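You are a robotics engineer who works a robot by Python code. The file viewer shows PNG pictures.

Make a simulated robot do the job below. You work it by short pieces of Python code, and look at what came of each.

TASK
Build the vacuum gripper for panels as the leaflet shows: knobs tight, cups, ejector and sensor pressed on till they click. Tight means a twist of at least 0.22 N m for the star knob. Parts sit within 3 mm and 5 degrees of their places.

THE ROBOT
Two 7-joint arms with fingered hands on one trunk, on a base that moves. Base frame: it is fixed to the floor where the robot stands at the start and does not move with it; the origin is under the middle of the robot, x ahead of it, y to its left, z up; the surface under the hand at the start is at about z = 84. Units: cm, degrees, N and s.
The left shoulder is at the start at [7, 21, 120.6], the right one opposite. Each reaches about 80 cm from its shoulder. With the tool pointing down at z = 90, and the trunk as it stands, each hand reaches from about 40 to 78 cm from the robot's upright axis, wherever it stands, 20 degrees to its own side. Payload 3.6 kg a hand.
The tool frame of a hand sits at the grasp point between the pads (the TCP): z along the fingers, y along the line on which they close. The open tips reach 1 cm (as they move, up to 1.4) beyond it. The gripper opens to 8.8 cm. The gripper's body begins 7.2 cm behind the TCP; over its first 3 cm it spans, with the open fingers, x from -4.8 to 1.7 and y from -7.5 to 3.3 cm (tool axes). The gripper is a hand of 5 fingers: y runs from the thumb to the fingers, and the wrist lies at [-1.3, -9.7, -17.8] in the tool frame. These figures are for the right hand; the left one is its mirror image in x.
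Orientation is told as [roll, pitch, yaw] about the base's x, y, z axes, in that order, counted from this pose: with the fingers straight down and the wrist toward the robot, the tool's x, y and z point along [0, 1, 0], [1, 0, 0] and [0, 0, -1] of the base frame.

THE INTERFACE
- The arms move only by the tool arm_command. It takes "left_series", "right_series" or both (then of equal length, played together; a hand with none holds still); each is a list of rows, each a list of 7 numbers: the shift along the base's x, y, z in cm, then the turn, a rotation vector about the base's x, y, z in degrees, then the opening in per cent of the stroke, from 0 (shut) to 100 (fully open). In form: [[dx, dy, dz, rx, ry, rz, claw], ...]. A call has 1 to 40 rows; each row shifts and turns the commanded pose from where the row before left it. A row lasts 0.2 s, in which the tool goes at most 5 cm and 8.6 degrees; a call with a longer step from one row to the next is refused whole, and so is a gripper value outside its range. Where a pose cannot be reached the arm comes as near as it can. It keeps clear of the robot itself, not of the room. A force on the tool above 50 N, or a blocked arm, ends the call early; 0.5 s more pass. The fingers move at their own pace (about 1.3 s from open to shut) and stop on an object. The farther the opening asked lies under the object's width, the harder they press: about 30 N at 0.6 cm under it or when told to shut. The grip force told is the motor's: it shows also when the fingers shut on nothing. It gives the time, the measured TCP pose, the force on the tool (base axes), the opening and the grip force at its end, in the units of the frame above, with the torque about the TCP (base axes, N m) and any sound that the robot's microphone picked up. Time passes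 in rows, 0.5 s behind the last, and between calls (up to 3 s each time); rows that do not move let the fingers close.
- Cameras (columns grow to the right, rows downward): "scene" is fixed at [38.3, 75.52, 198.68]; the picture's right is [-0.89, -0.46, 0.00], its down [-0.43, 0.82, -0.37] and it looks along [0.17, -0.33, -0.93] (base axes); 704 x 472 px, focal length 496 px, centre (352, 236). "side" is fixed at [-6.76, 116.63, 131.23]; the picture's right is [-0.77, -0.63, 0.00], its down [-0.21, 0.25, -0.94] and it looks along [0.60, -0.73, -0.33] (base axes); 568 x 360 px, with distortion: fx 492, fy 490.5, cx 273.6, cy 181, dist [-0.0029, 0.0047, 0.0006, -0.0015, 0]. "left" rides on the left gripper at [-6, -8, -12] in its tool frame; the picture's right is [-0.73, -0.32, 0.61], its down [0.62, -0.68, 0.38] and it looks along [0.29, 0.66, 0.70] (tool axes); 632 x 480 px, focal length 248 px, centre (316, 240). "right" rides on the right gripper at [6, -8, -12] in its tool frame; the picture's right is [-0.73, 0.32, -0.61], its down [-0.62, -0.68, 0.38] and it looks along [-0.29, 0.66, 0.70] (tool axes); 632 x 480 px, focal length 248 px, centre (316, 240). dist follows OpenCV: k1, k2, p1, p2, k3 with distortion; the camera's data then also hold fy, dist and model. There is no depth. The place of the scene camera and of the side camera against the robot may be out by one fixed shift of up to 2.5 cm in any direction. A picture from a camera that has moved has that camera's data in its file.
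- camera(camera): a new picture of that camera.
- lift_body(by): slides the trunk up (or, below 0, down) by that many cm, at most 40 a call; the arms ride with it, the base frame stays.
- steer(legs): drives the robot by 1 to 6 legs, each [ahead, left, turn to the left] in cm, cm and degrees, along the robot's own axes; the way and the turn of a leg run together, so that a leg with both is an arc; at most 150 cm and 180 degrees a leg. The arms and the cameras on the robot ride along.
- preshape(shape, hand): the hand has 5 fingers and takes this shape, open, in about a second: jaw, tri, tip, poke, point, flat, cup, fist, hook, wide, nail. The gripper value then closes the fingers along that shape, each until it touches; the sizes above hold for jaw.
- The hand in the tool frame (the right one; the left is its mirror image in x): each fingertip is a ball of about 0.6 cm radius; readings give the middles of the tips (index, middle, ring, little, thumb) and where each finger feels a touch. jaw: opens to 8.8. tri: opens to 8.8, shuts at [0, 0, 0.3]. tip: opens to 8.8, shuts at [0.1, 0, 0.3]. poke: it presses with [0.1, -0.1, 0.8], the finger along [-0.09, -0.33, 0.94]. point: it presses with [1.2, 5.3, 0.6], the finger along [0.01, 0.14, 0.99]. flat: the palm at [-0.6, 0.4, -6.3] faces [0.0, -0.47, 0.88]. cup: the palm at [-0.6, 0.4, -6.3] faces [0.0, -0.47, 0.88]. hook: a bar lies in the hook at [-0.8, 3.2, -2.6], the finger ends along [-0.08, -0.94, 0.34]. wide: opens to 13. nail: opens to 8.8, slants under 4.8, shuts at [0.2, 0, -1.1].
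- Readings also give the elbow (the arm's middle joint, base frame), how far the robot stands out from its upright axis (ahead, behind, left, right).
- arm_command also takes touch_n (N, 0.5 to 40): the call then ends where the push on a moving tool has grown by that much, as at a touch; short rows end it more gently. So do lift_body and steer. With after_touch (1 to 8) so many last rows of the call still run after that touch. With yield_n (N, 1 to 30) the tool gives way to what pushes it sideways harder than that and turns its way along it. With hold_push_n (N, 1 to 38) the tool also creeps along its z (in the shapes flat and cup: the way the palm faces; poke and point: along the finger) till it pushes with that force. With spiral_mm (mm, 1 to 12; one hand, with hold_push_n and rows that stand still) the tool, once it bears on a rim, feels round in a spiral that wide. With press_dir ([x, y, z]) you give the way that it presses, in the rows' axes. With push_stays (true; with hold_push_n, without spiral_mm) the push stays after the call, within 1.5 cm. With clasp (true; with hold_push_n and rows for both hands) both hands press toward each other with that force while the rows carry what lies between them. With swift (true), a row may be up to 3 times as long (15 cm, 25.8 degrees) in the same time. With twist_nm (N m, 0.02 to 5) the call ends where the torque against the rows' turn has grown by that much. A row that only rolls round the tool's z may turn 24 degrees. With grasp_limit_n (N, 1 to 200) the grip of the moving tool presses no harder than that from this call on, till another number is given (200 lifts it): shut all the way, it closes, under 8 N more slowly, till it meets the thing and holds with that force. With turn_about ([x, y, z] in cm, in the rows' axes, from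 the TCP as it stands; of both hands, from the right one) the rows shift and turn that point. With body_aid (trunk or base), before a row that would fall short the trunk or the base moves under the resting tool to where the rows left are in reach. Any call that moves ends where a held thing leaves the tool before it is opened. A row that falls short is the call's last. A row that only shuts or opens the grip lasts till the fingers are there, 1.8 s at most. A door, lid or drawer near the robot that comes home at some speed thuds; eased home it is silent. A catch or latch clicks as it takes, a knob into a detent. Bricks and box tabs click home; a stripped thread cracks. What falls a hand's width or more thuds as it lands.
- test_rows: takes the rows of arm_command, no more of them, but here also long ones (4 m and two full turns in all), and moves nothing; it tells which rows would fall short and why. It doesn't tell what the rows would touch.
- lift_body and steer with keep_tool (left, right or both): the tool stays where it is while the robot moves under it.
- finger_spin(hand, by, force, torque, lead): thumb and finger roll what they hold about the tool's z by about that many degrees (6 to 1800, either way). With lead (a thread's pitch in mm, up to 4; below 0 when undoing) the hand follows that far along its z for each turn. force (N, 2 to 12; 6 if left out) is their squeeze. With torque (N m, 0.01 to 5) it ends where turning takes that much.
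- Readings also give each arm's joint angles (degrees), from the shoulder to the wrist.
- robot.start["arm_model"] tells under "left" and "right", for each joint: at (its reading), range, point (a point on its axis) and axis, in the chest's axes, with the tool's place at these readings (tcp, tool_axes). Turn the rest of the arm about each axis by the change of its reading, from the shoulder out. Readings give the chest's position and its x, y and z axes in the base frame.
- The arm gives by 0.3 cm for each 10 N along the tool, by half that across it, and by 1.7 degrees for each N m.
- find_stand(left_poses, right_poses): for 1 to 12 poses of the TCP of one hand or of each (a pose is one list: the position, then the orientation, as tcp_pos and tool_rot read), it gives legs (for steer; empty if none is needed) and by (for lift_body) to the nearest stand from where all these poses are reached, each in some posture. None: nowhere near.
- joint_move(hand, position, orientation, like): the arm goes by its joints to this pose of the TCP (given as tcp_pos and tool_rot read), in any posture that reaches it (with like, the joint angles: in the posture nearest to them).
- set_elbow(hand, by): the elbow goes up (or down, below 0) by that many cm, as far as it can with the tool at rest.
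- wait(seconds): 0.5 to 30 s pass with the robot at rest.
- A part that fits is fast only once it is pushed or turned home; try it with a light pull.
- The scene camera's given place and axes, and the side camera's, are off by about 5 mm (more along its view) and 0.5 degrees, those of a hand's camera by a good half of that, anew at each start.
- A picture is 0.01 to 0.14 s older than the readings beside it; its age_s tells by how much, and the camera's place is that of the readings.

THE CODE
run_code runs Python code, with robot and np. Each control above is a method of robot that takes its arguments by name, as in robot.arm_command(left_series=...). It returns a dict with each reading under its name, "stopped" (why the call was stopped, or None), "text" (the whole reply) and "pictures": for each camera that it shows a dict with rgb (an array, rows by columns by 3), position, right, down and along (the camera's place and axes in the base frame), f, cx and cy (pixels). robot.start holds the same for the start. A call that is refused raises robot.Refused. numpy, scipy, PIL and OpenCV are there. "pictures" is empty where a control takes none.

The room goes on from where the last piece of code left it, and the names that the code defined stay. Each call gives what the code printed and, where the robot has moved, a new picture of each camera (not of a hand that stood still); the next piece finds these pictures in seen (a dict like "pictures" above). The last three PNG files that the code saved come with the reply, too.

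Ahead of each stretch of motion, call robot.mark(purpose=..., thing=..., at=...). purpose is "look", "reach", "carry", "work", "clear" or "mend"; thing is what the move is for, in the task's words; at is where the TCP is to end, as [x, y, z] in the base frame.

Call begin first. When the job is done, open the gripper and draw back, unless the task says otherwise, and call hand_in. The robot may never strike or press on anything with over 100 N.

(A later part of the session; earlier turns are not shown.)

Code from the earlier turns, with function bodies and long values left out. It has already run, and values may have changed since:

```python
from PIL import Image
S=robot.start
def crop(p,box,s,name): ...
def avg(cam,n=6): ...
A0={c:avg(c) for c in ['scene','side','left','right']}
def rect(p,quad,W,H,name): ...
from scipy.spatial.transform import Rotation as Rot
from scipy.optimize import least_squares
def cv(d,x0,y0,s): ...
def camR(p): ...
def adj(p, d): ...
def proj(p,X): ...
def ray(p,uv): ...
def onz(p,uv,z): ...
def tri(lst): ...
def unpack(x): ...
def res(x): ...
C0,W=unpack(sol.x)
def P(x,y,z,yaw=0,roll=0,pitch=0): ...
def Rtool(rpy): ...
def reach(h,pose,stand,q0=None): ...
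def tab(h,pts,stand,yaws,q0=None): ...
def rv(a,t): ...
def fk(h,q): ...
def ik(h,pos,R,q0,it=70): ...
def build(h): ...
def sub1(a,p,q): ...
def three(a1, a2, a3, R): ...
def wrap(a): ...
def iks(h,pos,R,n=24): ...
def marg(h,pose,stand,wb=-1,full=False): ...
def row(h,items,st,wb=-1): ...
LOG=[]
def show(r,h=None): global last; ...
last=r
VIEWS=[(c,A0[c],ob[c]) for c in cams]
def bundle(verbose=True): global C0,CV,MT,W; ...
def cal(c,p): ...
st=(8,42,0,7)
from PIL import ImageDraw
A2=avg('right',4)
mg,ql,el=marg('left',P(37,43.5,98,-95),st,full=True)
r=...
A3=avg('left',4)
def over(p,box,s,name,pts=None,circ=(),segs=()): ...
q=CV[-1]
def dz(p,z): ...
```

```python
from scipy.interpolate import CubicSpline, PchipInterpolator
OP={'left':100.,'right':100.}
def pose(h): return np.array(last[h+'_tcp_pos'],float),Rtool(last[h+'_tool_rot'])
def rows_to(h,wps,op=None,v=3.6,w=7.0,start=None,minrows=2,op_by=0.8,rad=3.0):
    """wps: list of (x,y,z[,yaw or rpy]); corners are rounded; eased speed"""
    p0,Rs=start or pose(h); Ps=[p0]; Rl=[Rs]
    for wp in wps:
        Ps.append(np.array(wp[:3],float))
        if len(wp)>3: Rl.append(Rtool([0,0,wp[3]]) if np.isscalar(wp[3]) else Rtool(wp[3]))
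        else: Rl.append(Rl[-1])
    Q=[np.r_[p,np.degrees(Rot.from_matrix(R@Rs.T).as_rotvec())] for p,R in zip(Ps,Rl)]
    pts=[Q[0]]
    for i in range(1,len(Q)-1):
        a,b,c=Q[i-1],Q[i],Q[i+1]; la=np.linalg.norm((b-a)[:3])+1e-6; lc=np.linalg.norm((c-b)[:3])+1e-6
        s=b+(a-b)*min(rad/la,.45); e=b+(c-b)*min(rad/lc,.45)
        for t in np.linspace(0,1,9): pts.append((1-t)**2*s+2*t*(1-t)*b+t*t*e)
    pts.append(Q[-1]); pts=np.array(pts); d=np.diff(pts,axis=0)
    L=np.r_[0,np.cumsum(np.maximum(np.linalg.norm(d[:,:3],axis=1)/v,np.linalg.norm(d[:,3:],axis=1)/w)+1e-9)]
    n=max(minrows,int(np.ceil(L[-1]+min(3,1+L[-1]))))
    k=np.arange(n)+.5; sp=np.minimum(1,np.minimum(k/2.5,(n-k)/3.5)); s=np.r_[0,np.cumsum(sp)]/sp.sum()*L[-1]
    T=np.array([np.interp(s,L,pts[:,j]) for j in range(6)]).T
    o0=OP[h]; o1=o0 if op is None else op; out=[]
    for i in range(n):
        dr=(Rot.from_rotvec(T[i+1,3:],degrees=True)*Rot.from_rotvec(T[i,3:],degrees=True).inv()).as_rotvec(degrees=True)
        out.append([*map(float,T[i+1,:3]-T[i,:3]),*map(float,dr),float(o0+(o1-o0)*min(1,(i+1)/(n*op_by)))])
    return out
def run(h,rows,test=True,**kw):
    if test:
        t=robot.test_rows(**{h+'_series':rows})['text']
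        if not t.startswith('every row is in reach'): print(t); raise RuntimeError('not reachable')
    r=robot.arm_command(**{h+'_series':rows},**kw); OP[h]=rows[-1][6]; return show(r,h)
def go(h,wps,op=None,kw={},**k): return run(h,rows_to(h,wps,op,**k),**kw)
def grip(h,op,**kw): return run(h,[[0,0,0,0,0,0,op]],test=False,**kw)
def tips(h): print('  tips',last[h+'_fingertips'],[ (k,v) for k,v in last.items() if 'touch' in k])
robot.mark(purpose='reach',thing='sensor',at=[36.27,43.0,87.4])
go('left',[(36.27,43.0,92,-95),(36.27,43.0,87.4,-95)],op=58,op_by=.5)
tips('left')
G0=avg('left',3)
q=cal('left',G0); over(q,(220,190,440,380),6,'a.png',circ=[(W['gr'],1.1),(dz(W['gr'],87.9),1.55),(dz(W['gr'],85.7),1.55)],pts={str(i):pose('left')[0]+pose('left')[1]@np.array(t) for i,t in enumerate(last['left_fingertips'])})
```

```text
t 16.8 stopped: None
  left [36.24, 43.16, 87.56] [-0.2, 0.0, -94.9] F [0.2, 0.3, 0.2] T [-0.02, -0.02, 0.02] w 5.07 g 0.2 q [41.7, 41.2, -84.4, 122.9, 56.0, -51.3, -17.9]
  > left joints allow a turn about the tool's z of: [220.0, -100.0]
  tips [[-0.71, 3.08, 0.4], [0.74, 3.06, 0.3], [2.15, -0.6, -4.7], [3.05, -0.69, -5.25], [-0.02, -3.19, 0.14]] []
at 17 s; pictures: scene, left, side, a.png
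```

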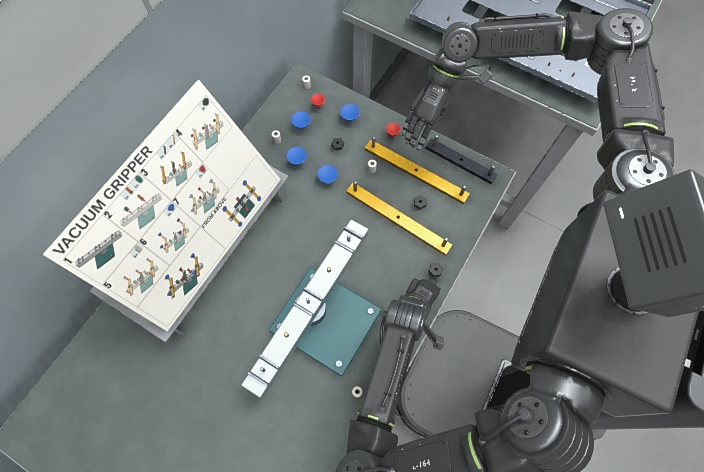

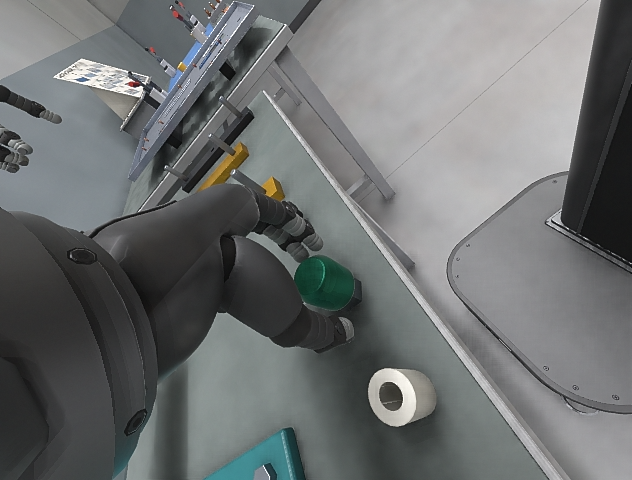

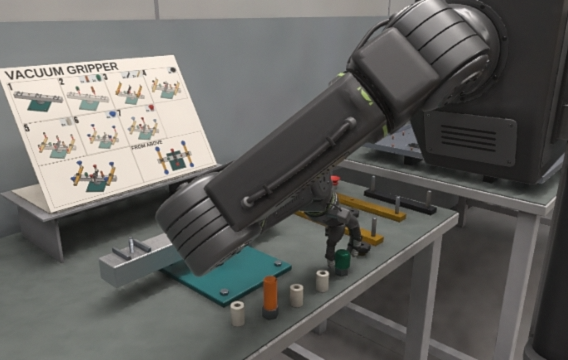

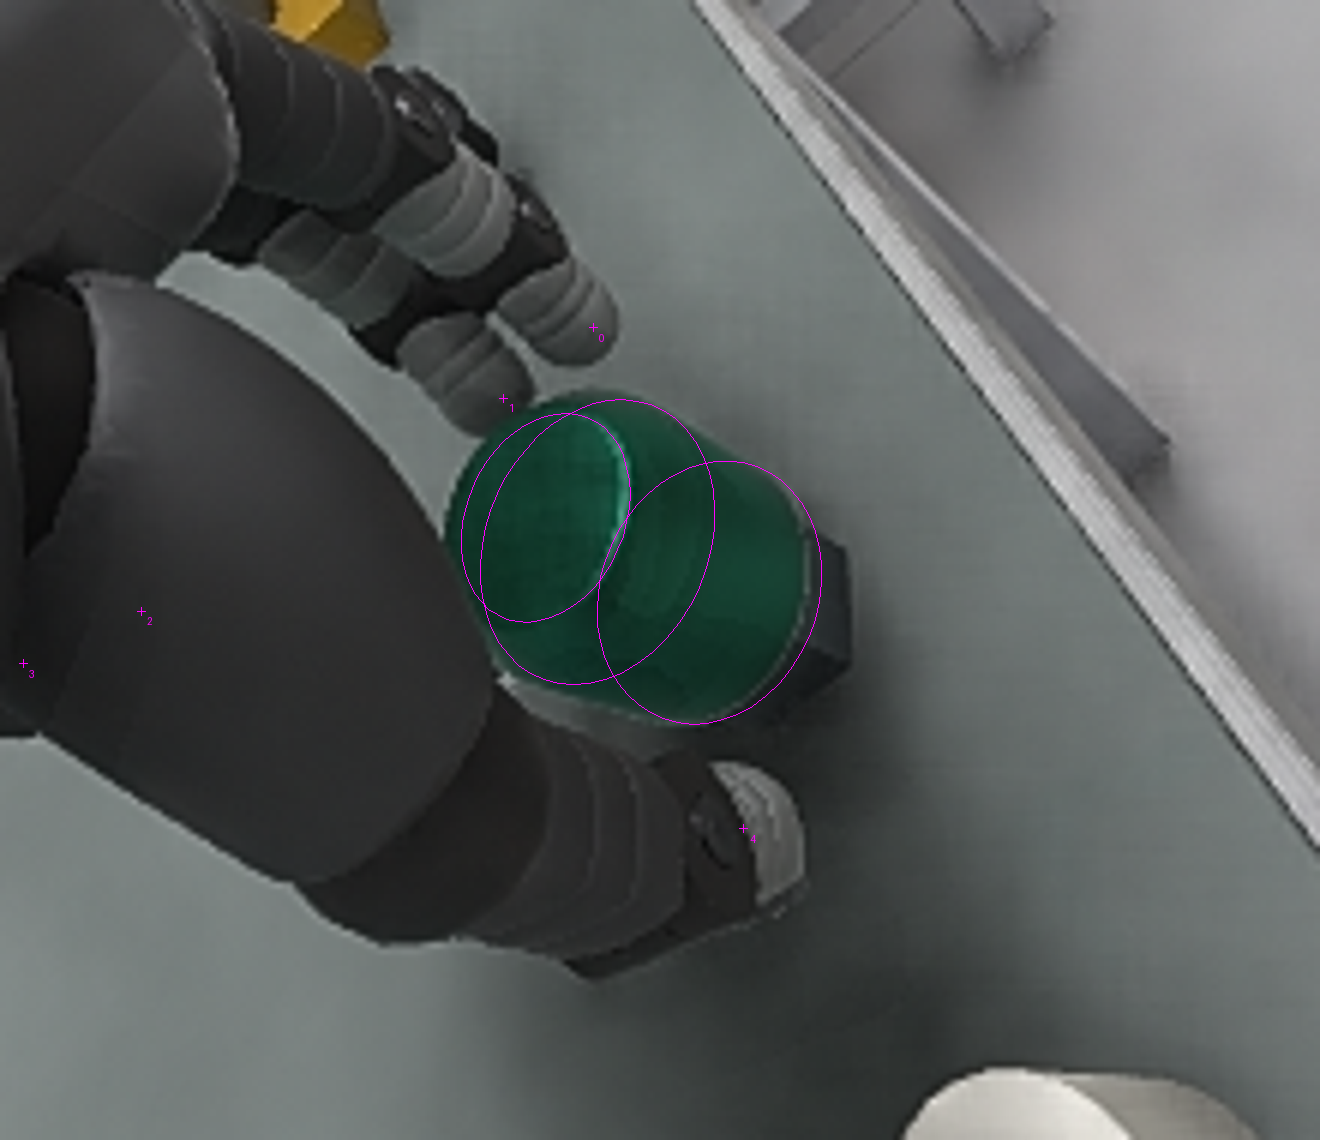

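```python
grip('left',0); tips('left')
G1=avg('left',3)
q=cal('left',G1); over(q,(220,190,440,380),6,'a.png',circ=[(W['gr'],1.1),(dz(W['gr'],87.9),1.55),(dz(W['gr'],85.7),1.55)],pts={str(i):pose('left')[0]+pose('left')[1]@np.array(t) for i,t in enumerate(last['left_fingertips'])})
crop(G0,(150,80,470,480),3.5,'b.png')
```

```text
t 19.3 stopped: None
  left [36.05, 43.19, 87.63] [-0.2, 0.0, -94.9] F [-0.3, 0.0, 0.6] T [0.02, -0.04, 0.01] w 1.8 g 29.7 q [41.6, 41.5, -84.4, 123.1, 56.0, -51.3, -17.9]
  > left joints allow a turn about the tool's z of: [220.0, -100.0]
  tips [[-0.8, 1.6, 0.29], [0.44, 1.68, 0.23], [2.1, -0.58, -5.31], [3.0, -0.72, -5.86], [0.18, -1.96, 0.21]] [('left_touch', [[-0.68, 1.27, 0.31], [0.43, 1.36, 0.25], None, None, [0.14, -1.66, 0.23]])]
at 19 s; pictures: scene, left, side, a.png, b.png
```

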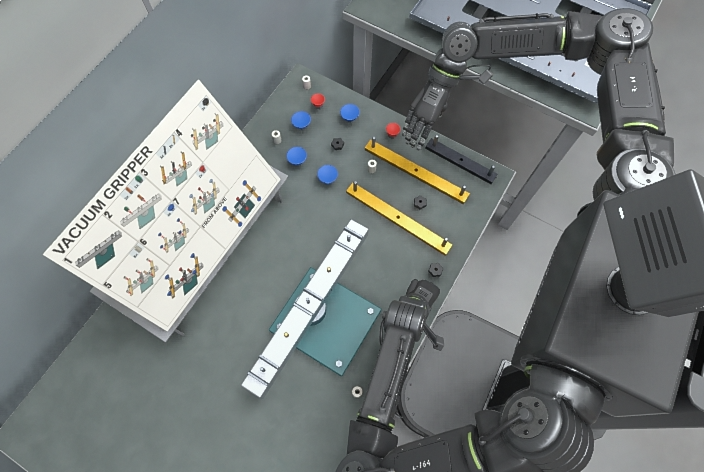

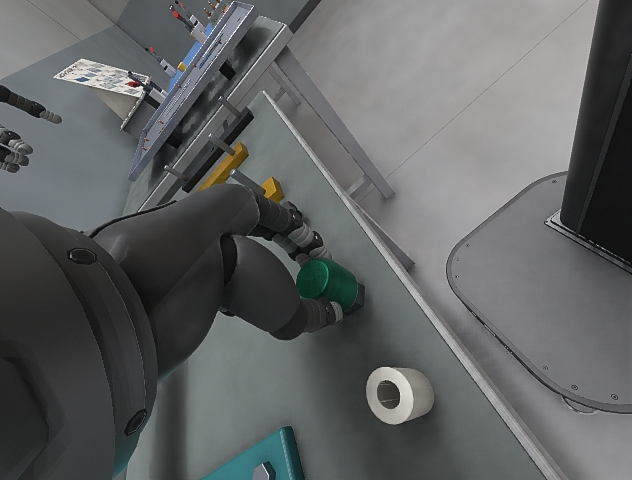

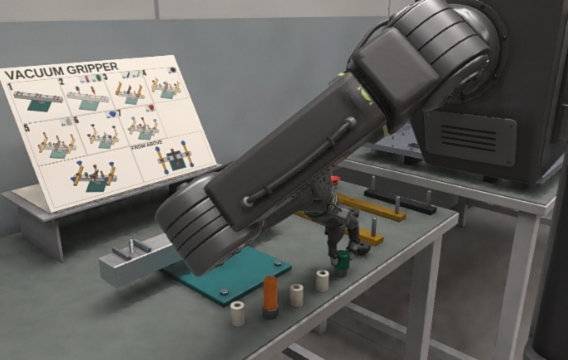

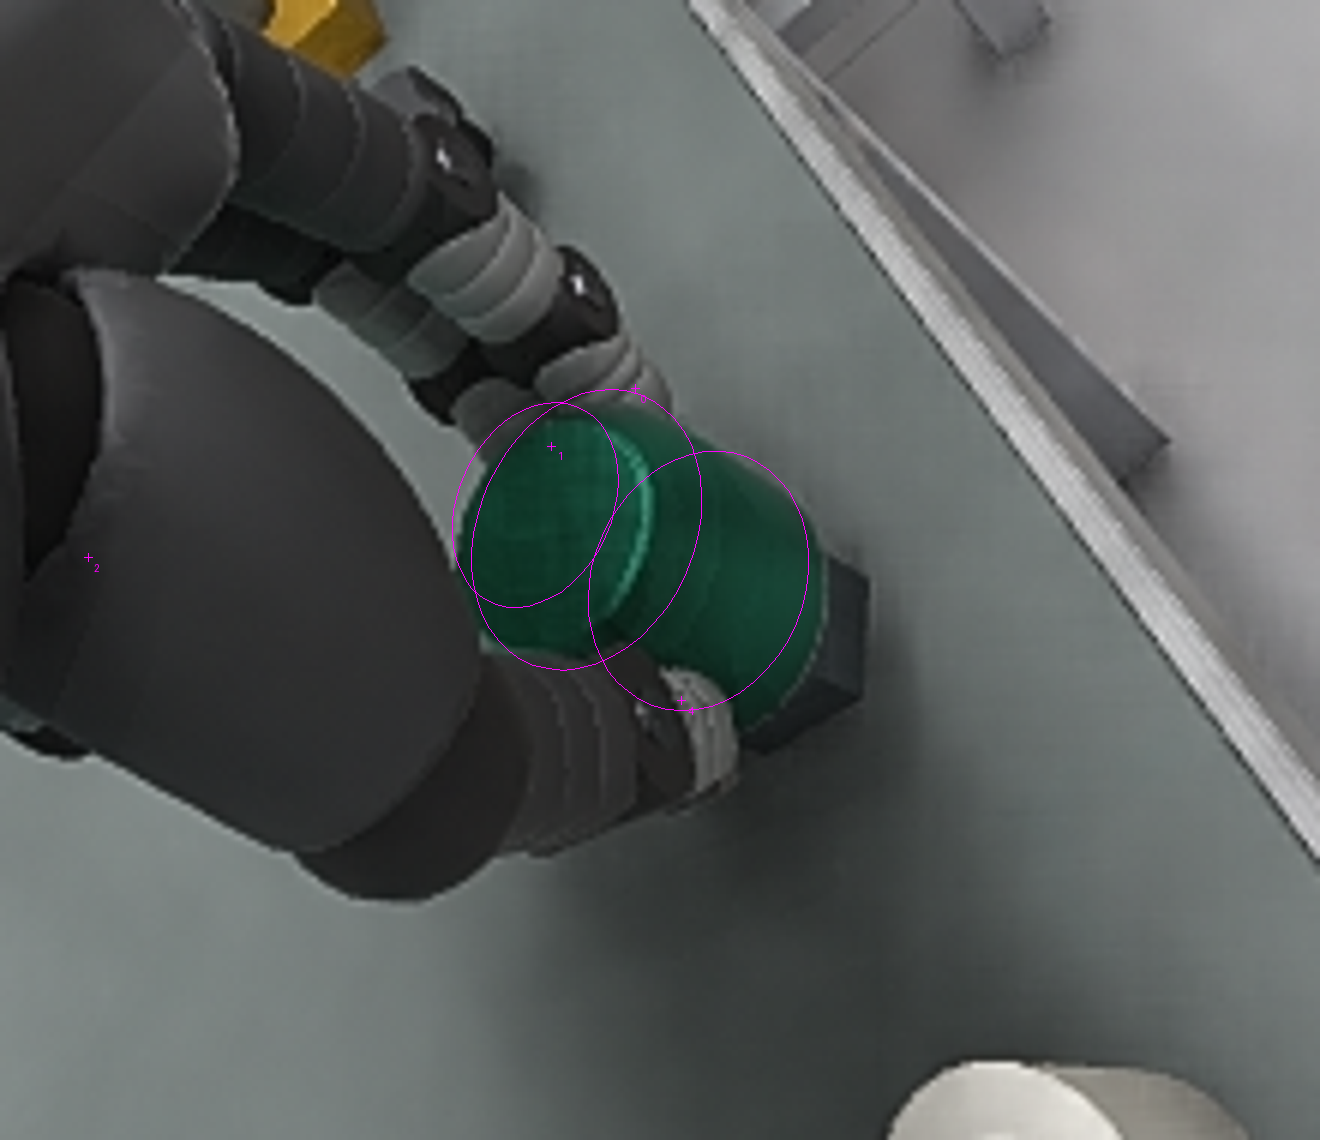

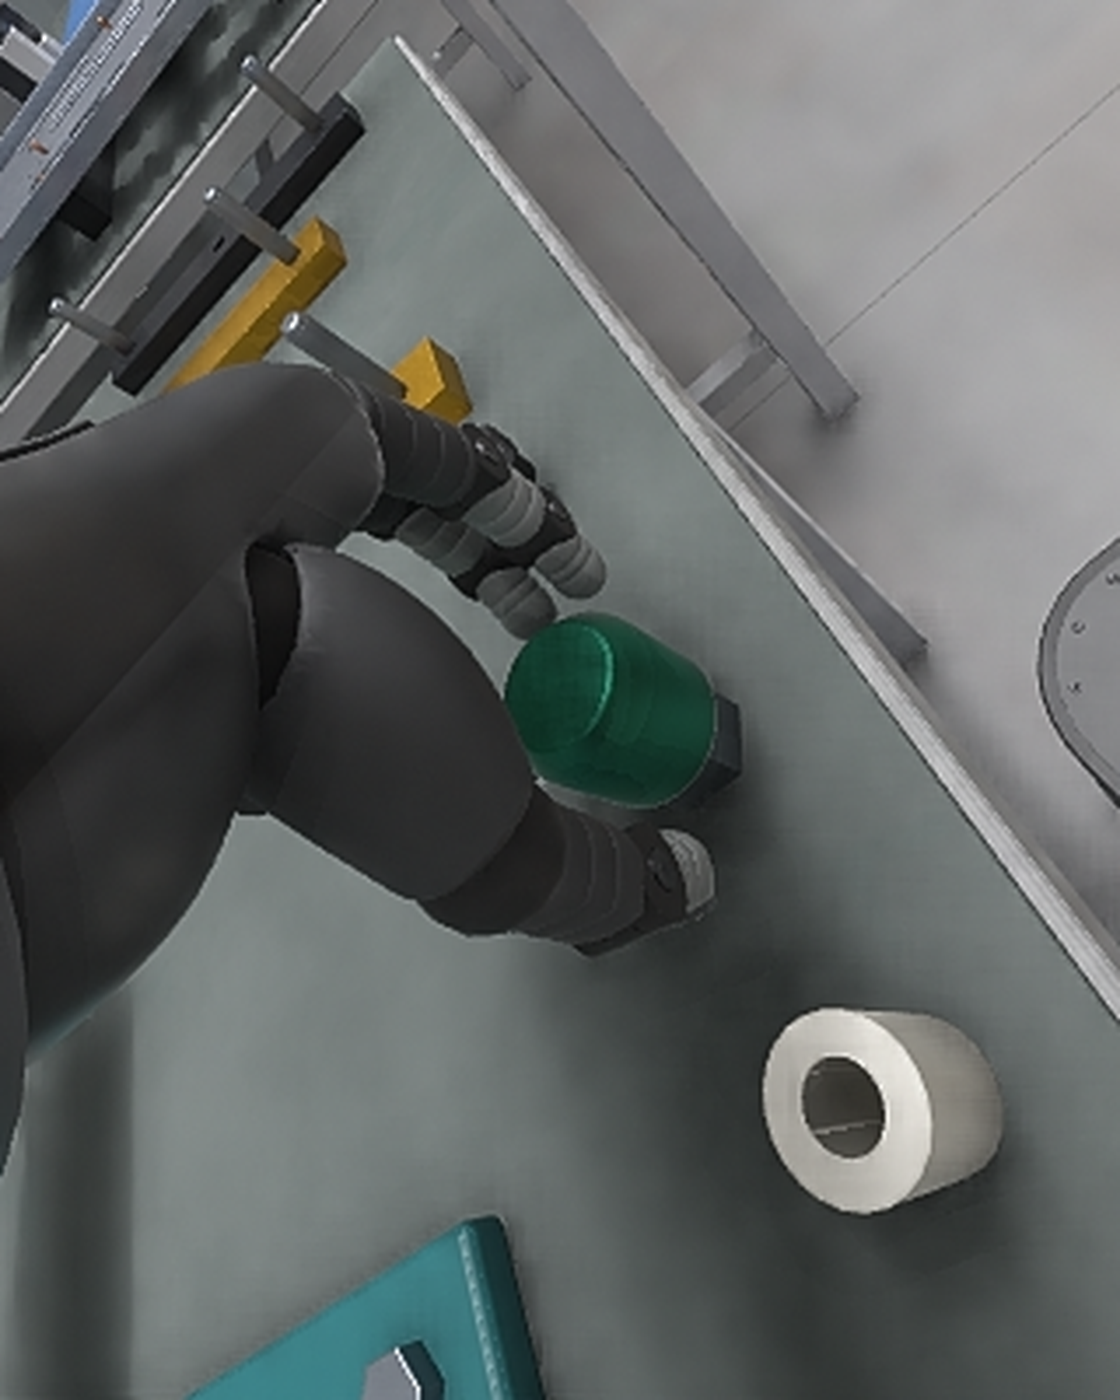

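```python
VIEWS.append(('left',G0,cv(dict(Cn=(249,64),Bn=(211,195),An=(290,322),Cf=(56,305),s4=(843,1107),Ch=(219,243)),150,80,3.5)))
bundle()
def fitc(p,uvs,z,r=None,c0=None):
    X=np.array([onz(p,uv,z)[:2] for uv in uvs]); c0=X.mean(0) if c0 is None else np.array(c0[:2])
    f=lambda x: np.linalg.norm(X-x[:2],axis=1)-(r if r else x[2])
    s=least_squares(f,np.r_[c0,1.0] if not r else c0); return s.x,np.std(s.fun)
def px(l,x0,y0,s): return [(x0+a/s,y0+b/s) for a,b in l]
g=W['gr']; print(g)
for nm,p,top,bot in [('G0',cal('left',G0),[(590,418),(618,450),(625,490),(612,550)],[(790,500),(808,560),(798,630),(760,690),(715,718)]),('G1',cal('left',G1),[(610,430),(643,470),(648,510),(632,570),(607,612)],[(815,520),(826,580),(815,650),(780,705),(745,735)])]:
    print(nm,fitc(p,px(top,220,190,6),g[2],1.1,g),fitc(p,px(bot,220,190,6),g[2]-2.8,1.55,g))
CAMT={}
for h in ['left','right']:
    p=A0[h]; Rt=Rtool(S[h+'_tool_rot']); print(h,Rt.T@(p['position']-np.array(S[h+'_tcp_pos'])),(camR(p)@Rt).round(4))
```

```text
cost 62.9 {'scene': [0.08, -0.09, -0.04, -0.28, 0.07, -0.16], 'side': [-0.09, -0.03, -0.17, -0.06, 0.14, 0.22], 'left': [0.0, 0.18, -0.59, -0.08, -0.04, 0.06], 'right': [-0.02, 0.11, 0.25, 0.29, 0.04, 0.14], 'shift': [0.07, -0.25, 1.28]}
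per view [[-0.02  0.01  0.06  0.07 -0.06 -0.04]
 [-0.01  0.04  0.01 -0.05 -0.04 -0.04]
 [ 0.02  0.02  0.03  0.06  0.02  0.01]]
left {'gr': [-0.2, 0.0], 's4': [0.2, -0.1], 'k3': [0.1, 0.1], 'k2': [-0.3, 0.4], 'bo1': [-0.1, 0.1], 'Bn': [0.0, 0.1], 'Cn': [0.0, 0.2], 'Ch': [-0.0, -0.3], 'cRn': [-0.2, -0.8], 'tR': [0.2, 0.3]}
left {'Cn': [-0.4, -0.4], 'Bn': [-0.1, -0.1], 'An': [0.4, 0.3], 'Cf': [0.2, 0.0], 's4': [-0.1, 0.0], 'Ch': [0.1, 0.0]}
[36.27 43.   88.75]
G0 (array([36.28, 42.95]), np.float64(0.0039032075175824605)) (array([36.29, 43.03]), np.float64(0.007706932126233207))
G1 (array([36.1 , 43.51]), np.float64(0.019958172511895113)) (array([36.16, 43.56]), np.float64(0.030883247353741844))
left [ -5.93  -7.9  -11.97] [[-0.73 -0.32  0.61]
 [ 0.62 -0.68  0.38]
 [ 0.29  0.66  0.69]]
right [  6.01  -8.08 -11.87] [[-0.72  0.32 -0.61]
 [-0.63 -0.68  0.38]
 [-0.29  0.66  0.69]]
at 19 s; pictures: none, as the robot has not moved
```

```python
def toCam(p,X): return camR(p)@(np.array(X,float)-p['position'])
def toW(p,x): return camR(p).T@x+p['position']
held=toCam(cal('left',G1),[36.16,43.56,84.2])
robot.mark(purpose='carry',thing='sensor',at=[59.4,64.3,96.6])
go('left',[(36.3,43.4,95),(53,58.5,101.5),(59.4,64.3,101),(59.4,64.3,99.0,-95)])
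H=avg('left',3); q=cal('left',H); b=toW(q,held); print('bottom',b,'nipple',W['nL'])
over(q,(250,200,470,440),5.5,'a.png',pts={'nL':W['nL'],'b':b,'tM':W['tM'],'nR':W['nR']},circ=[(W['nL'],.45),(dz(W['nL'],93.15),.45),(b+[0,0,1.75],1.55)])
```

```text
t 21.8 stopped: stopped in row 11 (left hand): the held thing left the tool; the commanded pose is now the measured one
  left [48.81, 54.73, 99.93] [-0.4, -0.1, -94.9] F [0.5, -0.5, 0.5] T [0.04, -0.02, -0.01] w 0.09 g 0.0 q [57.1, 55.4, -68.4, 114.5, 96.6, -64.0, -45.1]
  > left joints allow a turn about the tool's z of: [150.0, -80.0]
  > stopped in row 11 (left hand): the held thing left the tool; the commanded pose is now the measured one
bottom [48.69 54.75 96.39] nipple [59.47 64.55 94.54]
at 22 s; pictures: scene, left, side, a.png
```

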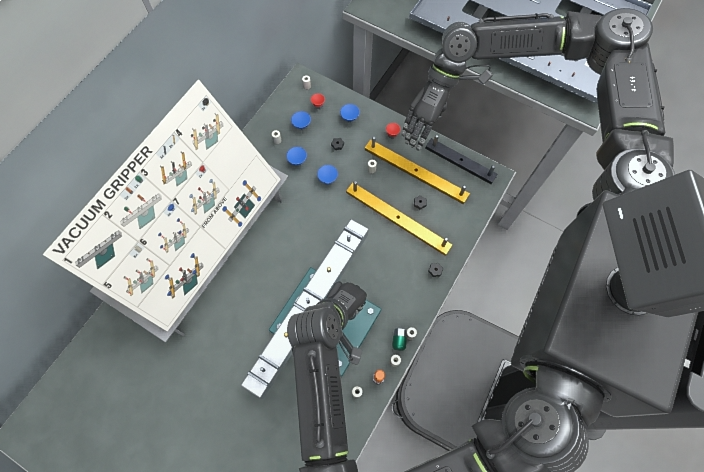

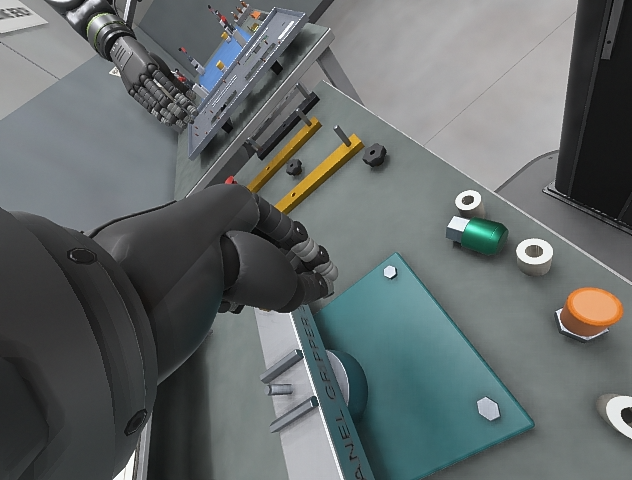

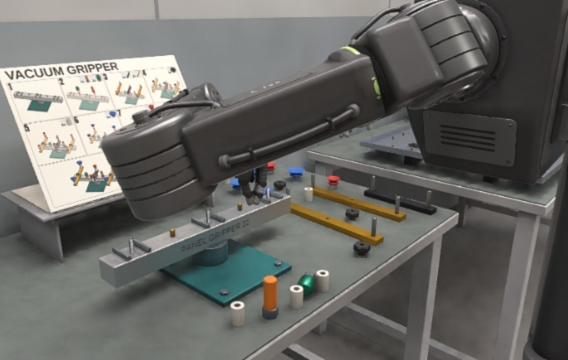

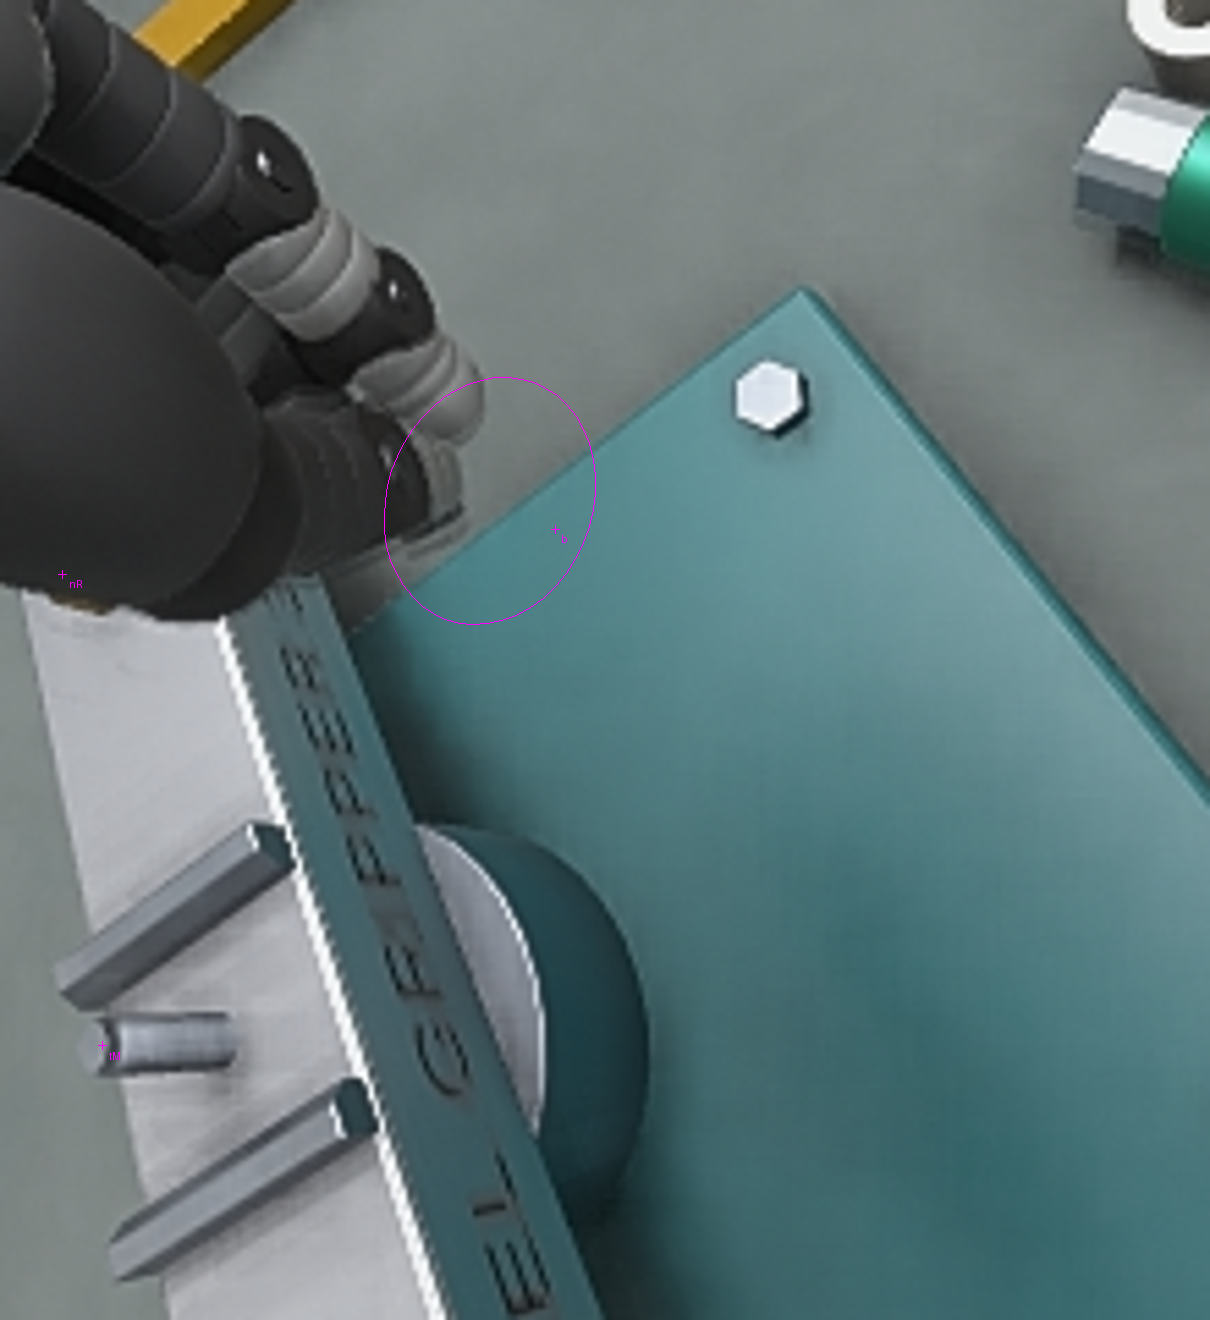

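```python
print(LOG[-1])
Hs=avg('scene',5); Hd=avg('side',5)
crop(H,(425,170,632,350),7,'a.png')
crop(Hs,(345,290,445,410),9,'b.png')
crop(Hd,(220,240,380,340),8,'c.png')
```

```text
time_s: 21.8
left_tcp_pos: [48.81, 54.73, 99.93]
left_tool_rot: [-0.4, -0.1, -94.9]
left_wrist_force: [0.5, -0.5, 0.5]
left_ft_torque: [0.04, -0.02, -0.01]
left_width: 0.09
left_grip_force: 0.0
left_shape: tri
left_fingertips: [[-0.69, 0.63, 0.32], [0.7, 0.66, 0.26], [2.21, -0.63, -4.73], [3.09, -0.71, -5.16], [0.05, -0.68, 0.24]]
left_joint angles: [57.1, 55.4, -68.4, 114.5, 96.6, -64.0, -45.1]
left_elbow: [31.79, 86.52, 117.4]
right_tcp_pos: [52.46, 10.66, 104.05]
right_tool_rot: [0.0, 0.1, 85.2]
right_wrist_force: [-0.4, 0.6, 0.6]
right_ft_torque: [0.03, 0.03, 0.0]
right_width: 8.78
right_grip_force: 0.0
right_shape: jaw
right_fingertips: [[0.46, 4.89, 0.22], [-0.85, 4.97, 0.25], [-2.36, 5.04, 0.07], [-3.56, 4.79, -1.61], [0.02, -5.08, 0.1]]
right_joint angles: [86.6, 75.7, -96.0, 99.6, 122.7, -65.5, -71.5]
right_elbow: [24.91, -8.33, 126.52]
left joints allow a turn about the tool's z of: [150.0, -80.0]
trunk travel left (down, up): [-81.1, 12.9]
robot x, y, heading: [8.04, 41.93, 0.0]
stands out: [50.0, 26.7, 51.8, 56.4]
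chest position: [8.19, 41.79, 127.42]
chest axes: [[1.0, 0.0014, -0.0021], [-0.0014, 1.0, 0.0008], [0.0021, -0.0008, 1.0]]
stopped in row 11 (left hand): the held thing left the tool; the commanded pose is now the measured one
at 22 s; pictures: a.png, b.png, c.png
```

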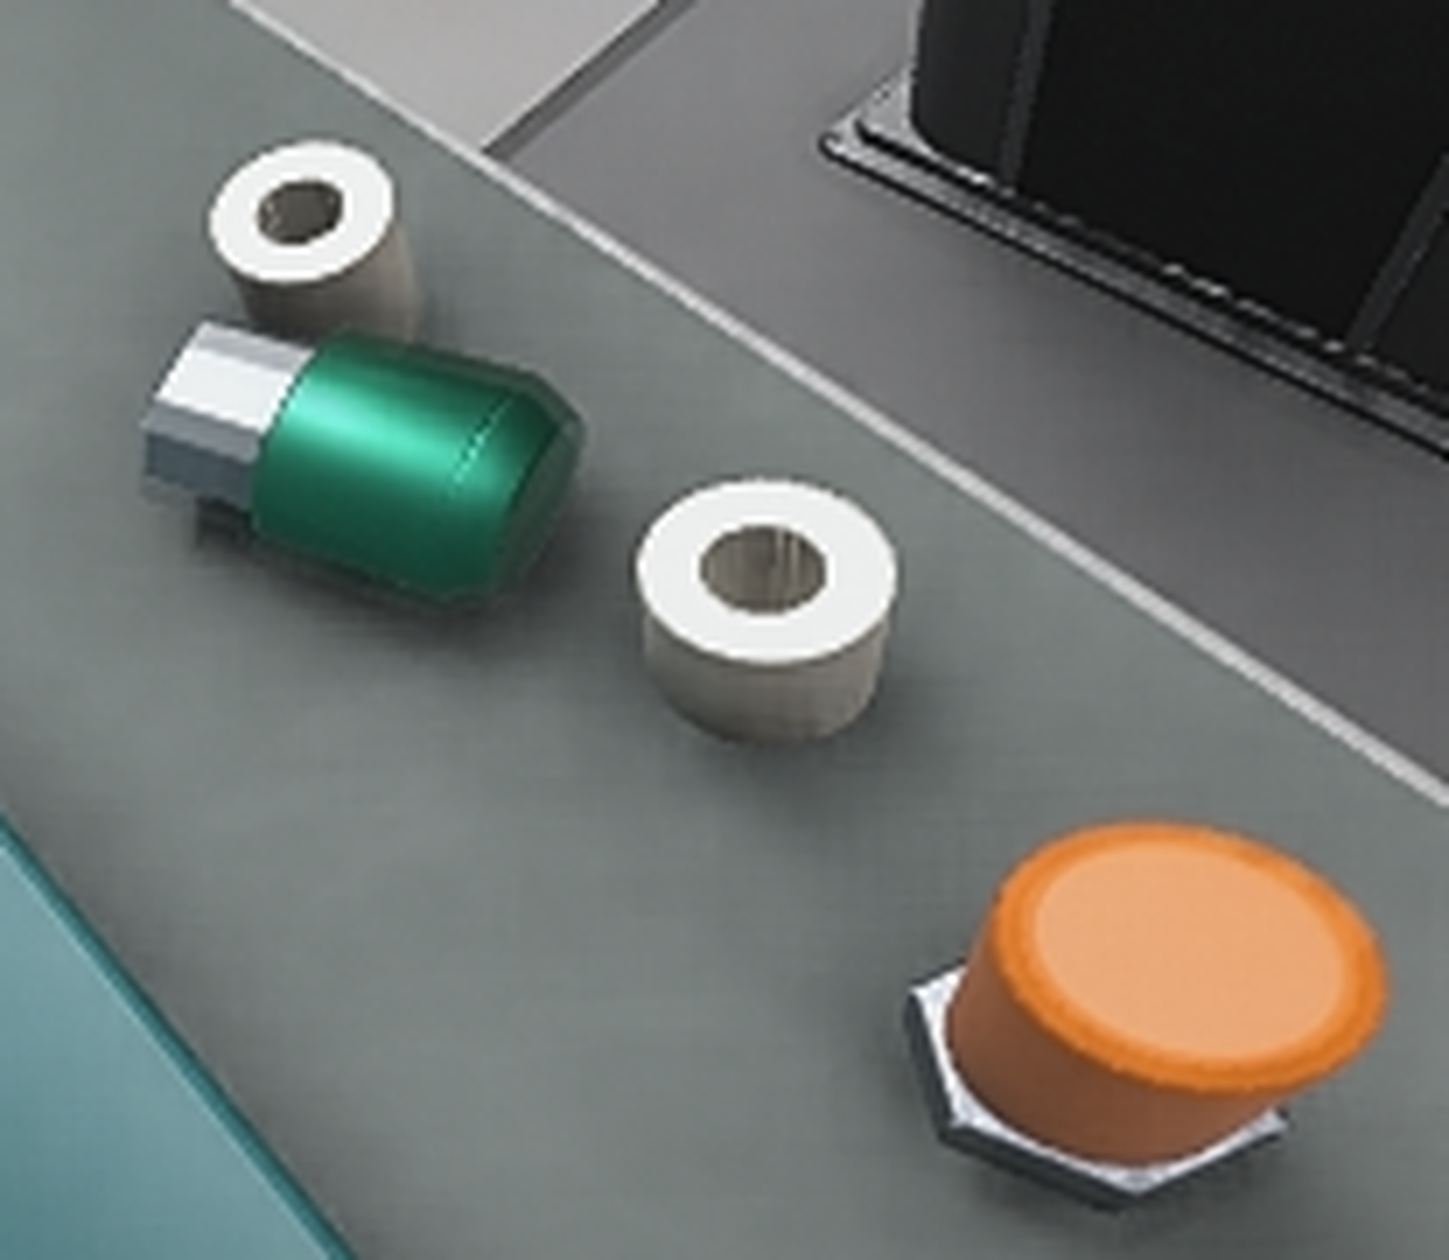

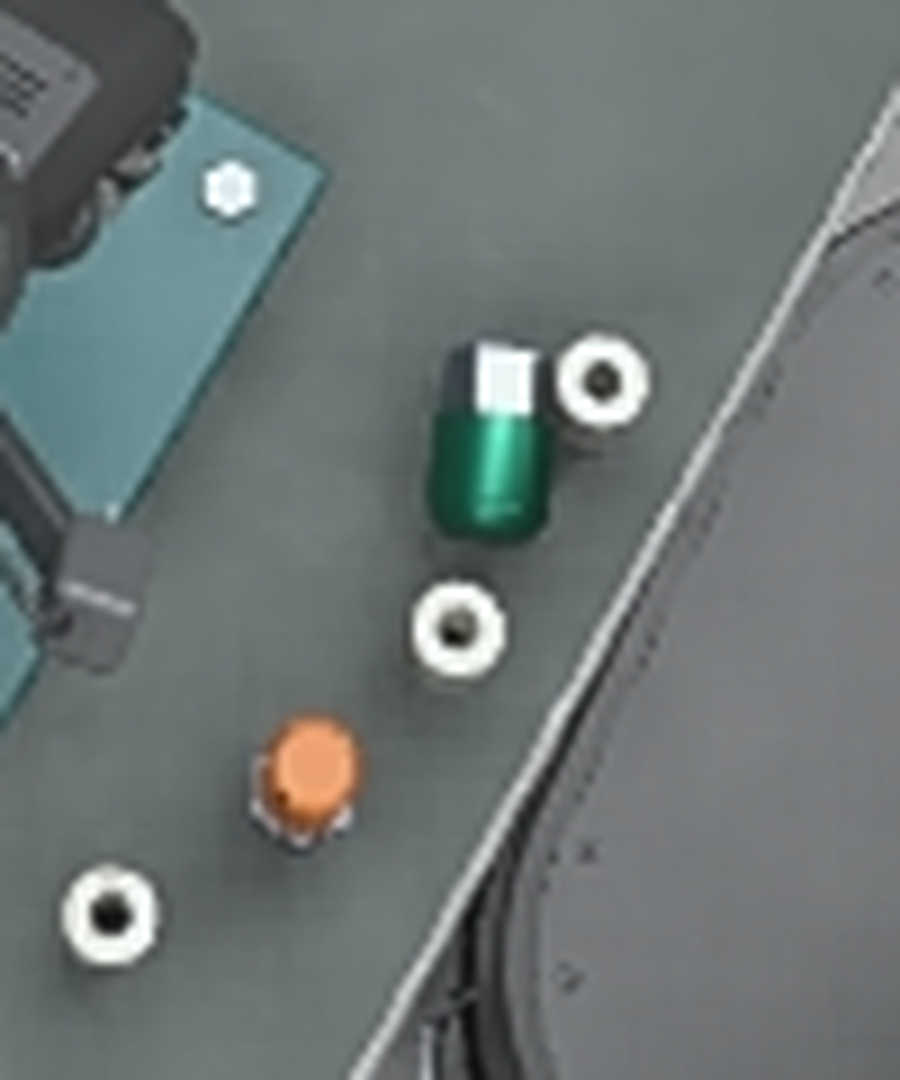

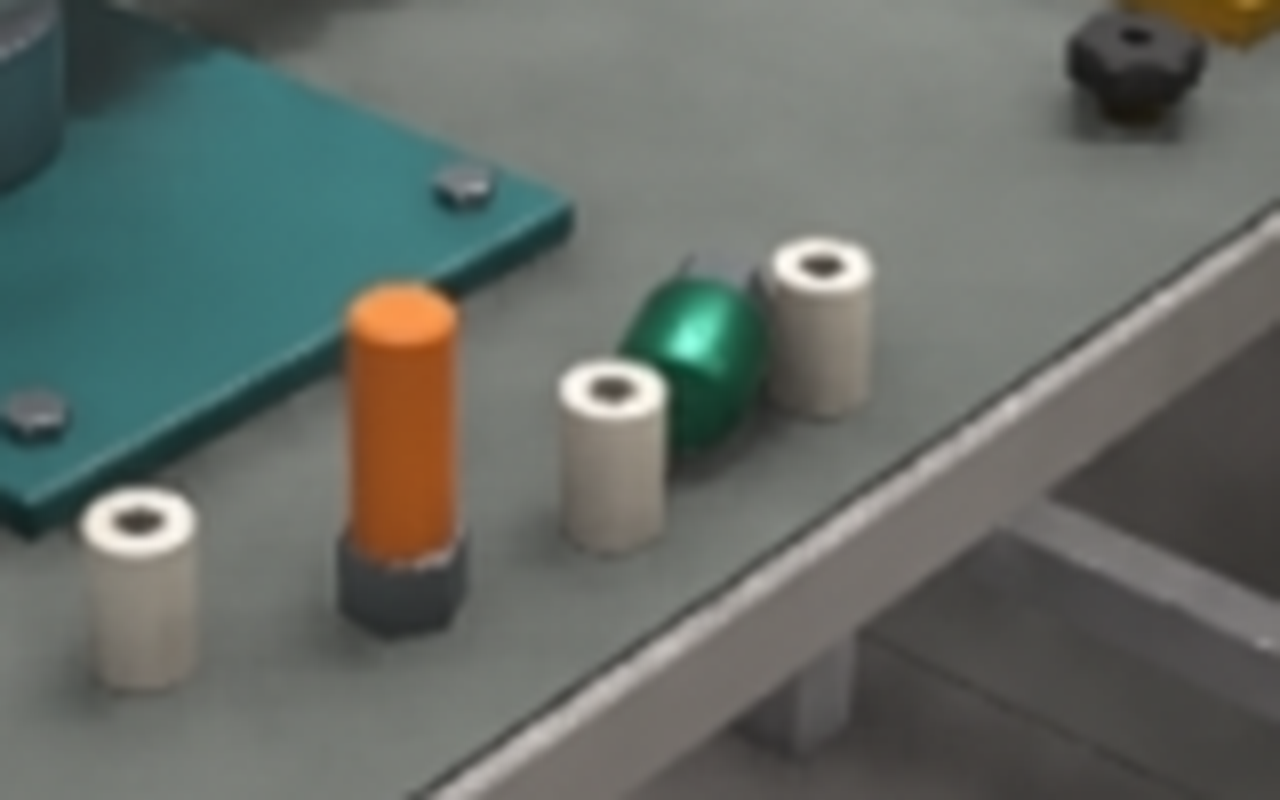

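```python
o=cv(dict(s5=(763,569),og=(1188,948)),425,170,7); o.update(cv(dict(tM=(98,1045),bo1=(768,396)),250,200,5.5))
o.update(dict(k3=(372.3,152.3),bo2=(488.3,409.3)))
del o['k3'],o['bo2']
VIEWS.append(('left',H,o)); bundle()
q=CV[-1]; sc=C0['scene']
print('s4',onz(q,px([(301,212)],425,170,7)[0],W['s4'][2]),onz(sc,px([(602,381)],345,290,9)[0],W['s4'][2]),W['s4'])
print('s5',onz(sc,px([(458,628)],345,290,9)[0],W['s4'][2]),W['s5'],'og',W['og'])
def cyl(c,a,t,r):
    a=np.array(a,float); a/=np.linalg.norm(a); u=np.cross(a,[0.01,0.02,1] if abs(a[2])<.9 else [1,0,0]); u/=np.linalg.norm(u); v=np.cross(a,u); an=np.linspace(0,2*np.pi,49)
    return np.array(c)+a*t+r*(np.cos(an)[:,None]*u+np.sin(an)[:,None]*v)
def sens(c,a): return [cyl(c,a,0,1.25),cyl(c,a,1.7,1.55),cyl(c,a,3.9,1.55),cyl(c,a,4.55,1.1)]
b0=onz(sc,px([(492,347)],345,290,9)[0],85.75); b1=onz(sc,px([(487,545)],345,290,9)[0],85.75); print(b0,b1,np.linalg.norm(b1-b0))
over(q,(425,170,560,290),9,'a.png',segs=sens(b0,b1-b0))
sH=dict(sc); sH['rgb']=Hs['rgb']; over(sH,(375,310,425,370),14,'b.png',segs=sens(b0,b1-b0))
```

```text
cost 78.3 {'scene': [0.09, -0.11, -0.07, -0.29, 0.06, -0.15], 'side': [-0.1, -0.01, -0.18, -0.05, 0.14, 0.24], 'left': [-0.0, 0.18, -0.58, -0.08, -0.05, 0.05], 'right': [-0.02, 0.12, 0.25, 0.31, 0.05, 0.15], 'shift': [0.08, -0.25, 1.28]}
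per view [[-0.02  0.04 -0.   -0.06 -0.03 -0.01]
 [ 0.02  0.03  0.02  0.07  0.03  0.02]
 [ 0.03 -0.    0.05 -0.02 -0.02 -0.07]]
left {'Cn': [-0.4, -0.4], 'Bn': [-0.1, -0.2], 'An': [0.4, 0.3], 'Cf': [0.2, 0.0], 's4': [-0.1, 0.0], 'Ch': [0.1, 0.0]}
left {'s5': [-3.3, -0.1], 'og': [0.1, -0.0], 'tM': [0.1, 0.2], 'bo1': [0.5, -0.1]}
s4 [36.01 50.18 87.64] [35.88 50.21 87.64] [35.92 50.24 87.64]
s5 [36.43 57.38 87.64] [36.65 57.15 87.63] og [38.15 62.32 91.27]
[38.71 50.32 85.75] [36.65 54.89 85.75] 5.013683134683307
at 22 s; pictures: a.png, b.png
```

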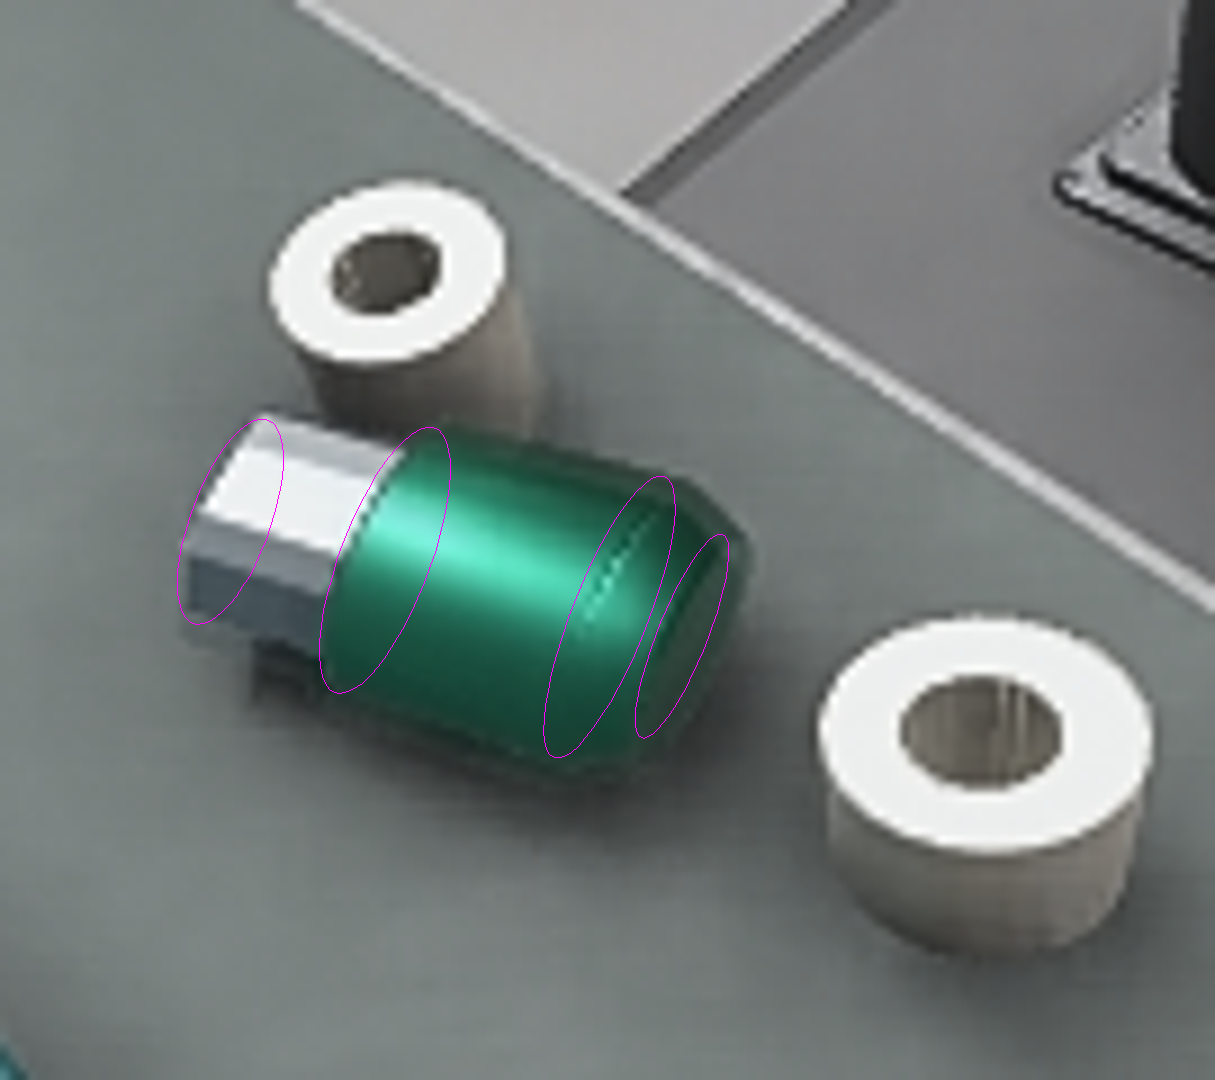

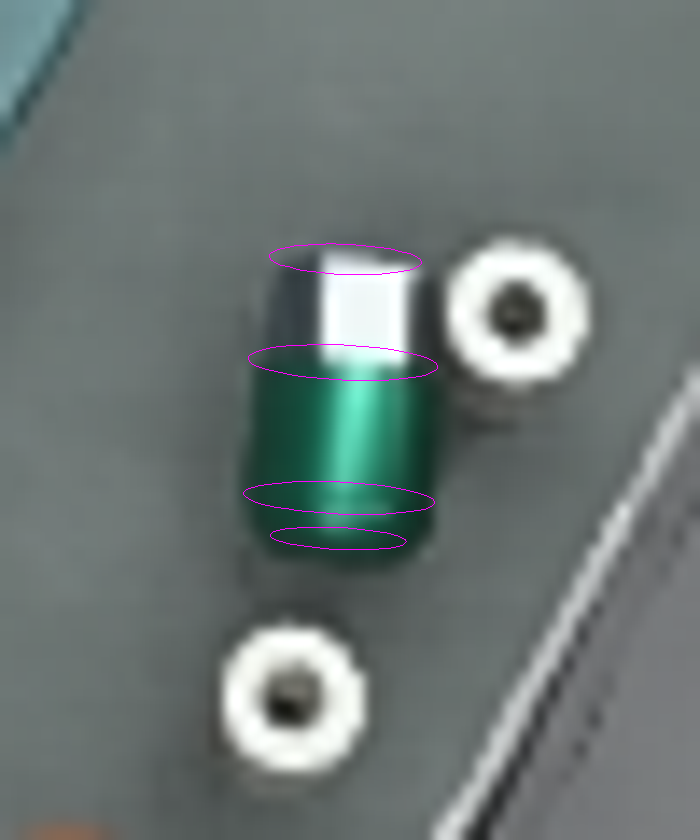

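```python
del VIEWS[-1][2]['s5']; bundle(False); s5=np.array([36.43,57.38,87.62])
og=W['og'].copy(); print(og)
robot.mark(purpose='reach',thing='ejector',at=[og[0],og[1],88.0])
go('left',[(og[0]+.3,og[1]-.2,96.5,-85),(og[0],og[1],93,-85),(og[0],og[1],88.0,-85)],op=45,op_by=.5,rad=2)
O0=avg('left',3); q=cal('left',O0)
over(q,(220,190,440,380),6,'a.png',circ=[(og,.75),(dz(og,90.9),1.0),(dz(og,85.9),1.0),(dz(og,84.2),1.3)],pts={str(i):pose('left')[0]+pose('left')[1]@np.array(t) for i,t in enumerate(last['left_fingertips'])})
```

```text
[38.11 62.35 91.28]
t 24.5 stopped: None
  left [37.99, 62.33, 87.93] [-0.1, -0.1, -85.0] F [0.0, 0.2, -0.5] T [0.0, -0.05, 0.01] w 3.93 g 0.0 q [34.1, 75.0, -75.5, 124.2, 84.5, -36.8, -49.7]
  > left joints allow a turn about the tool's z of: [190.0, -20.0]
at 25 s; pictures: scene, left, side, a.png
```

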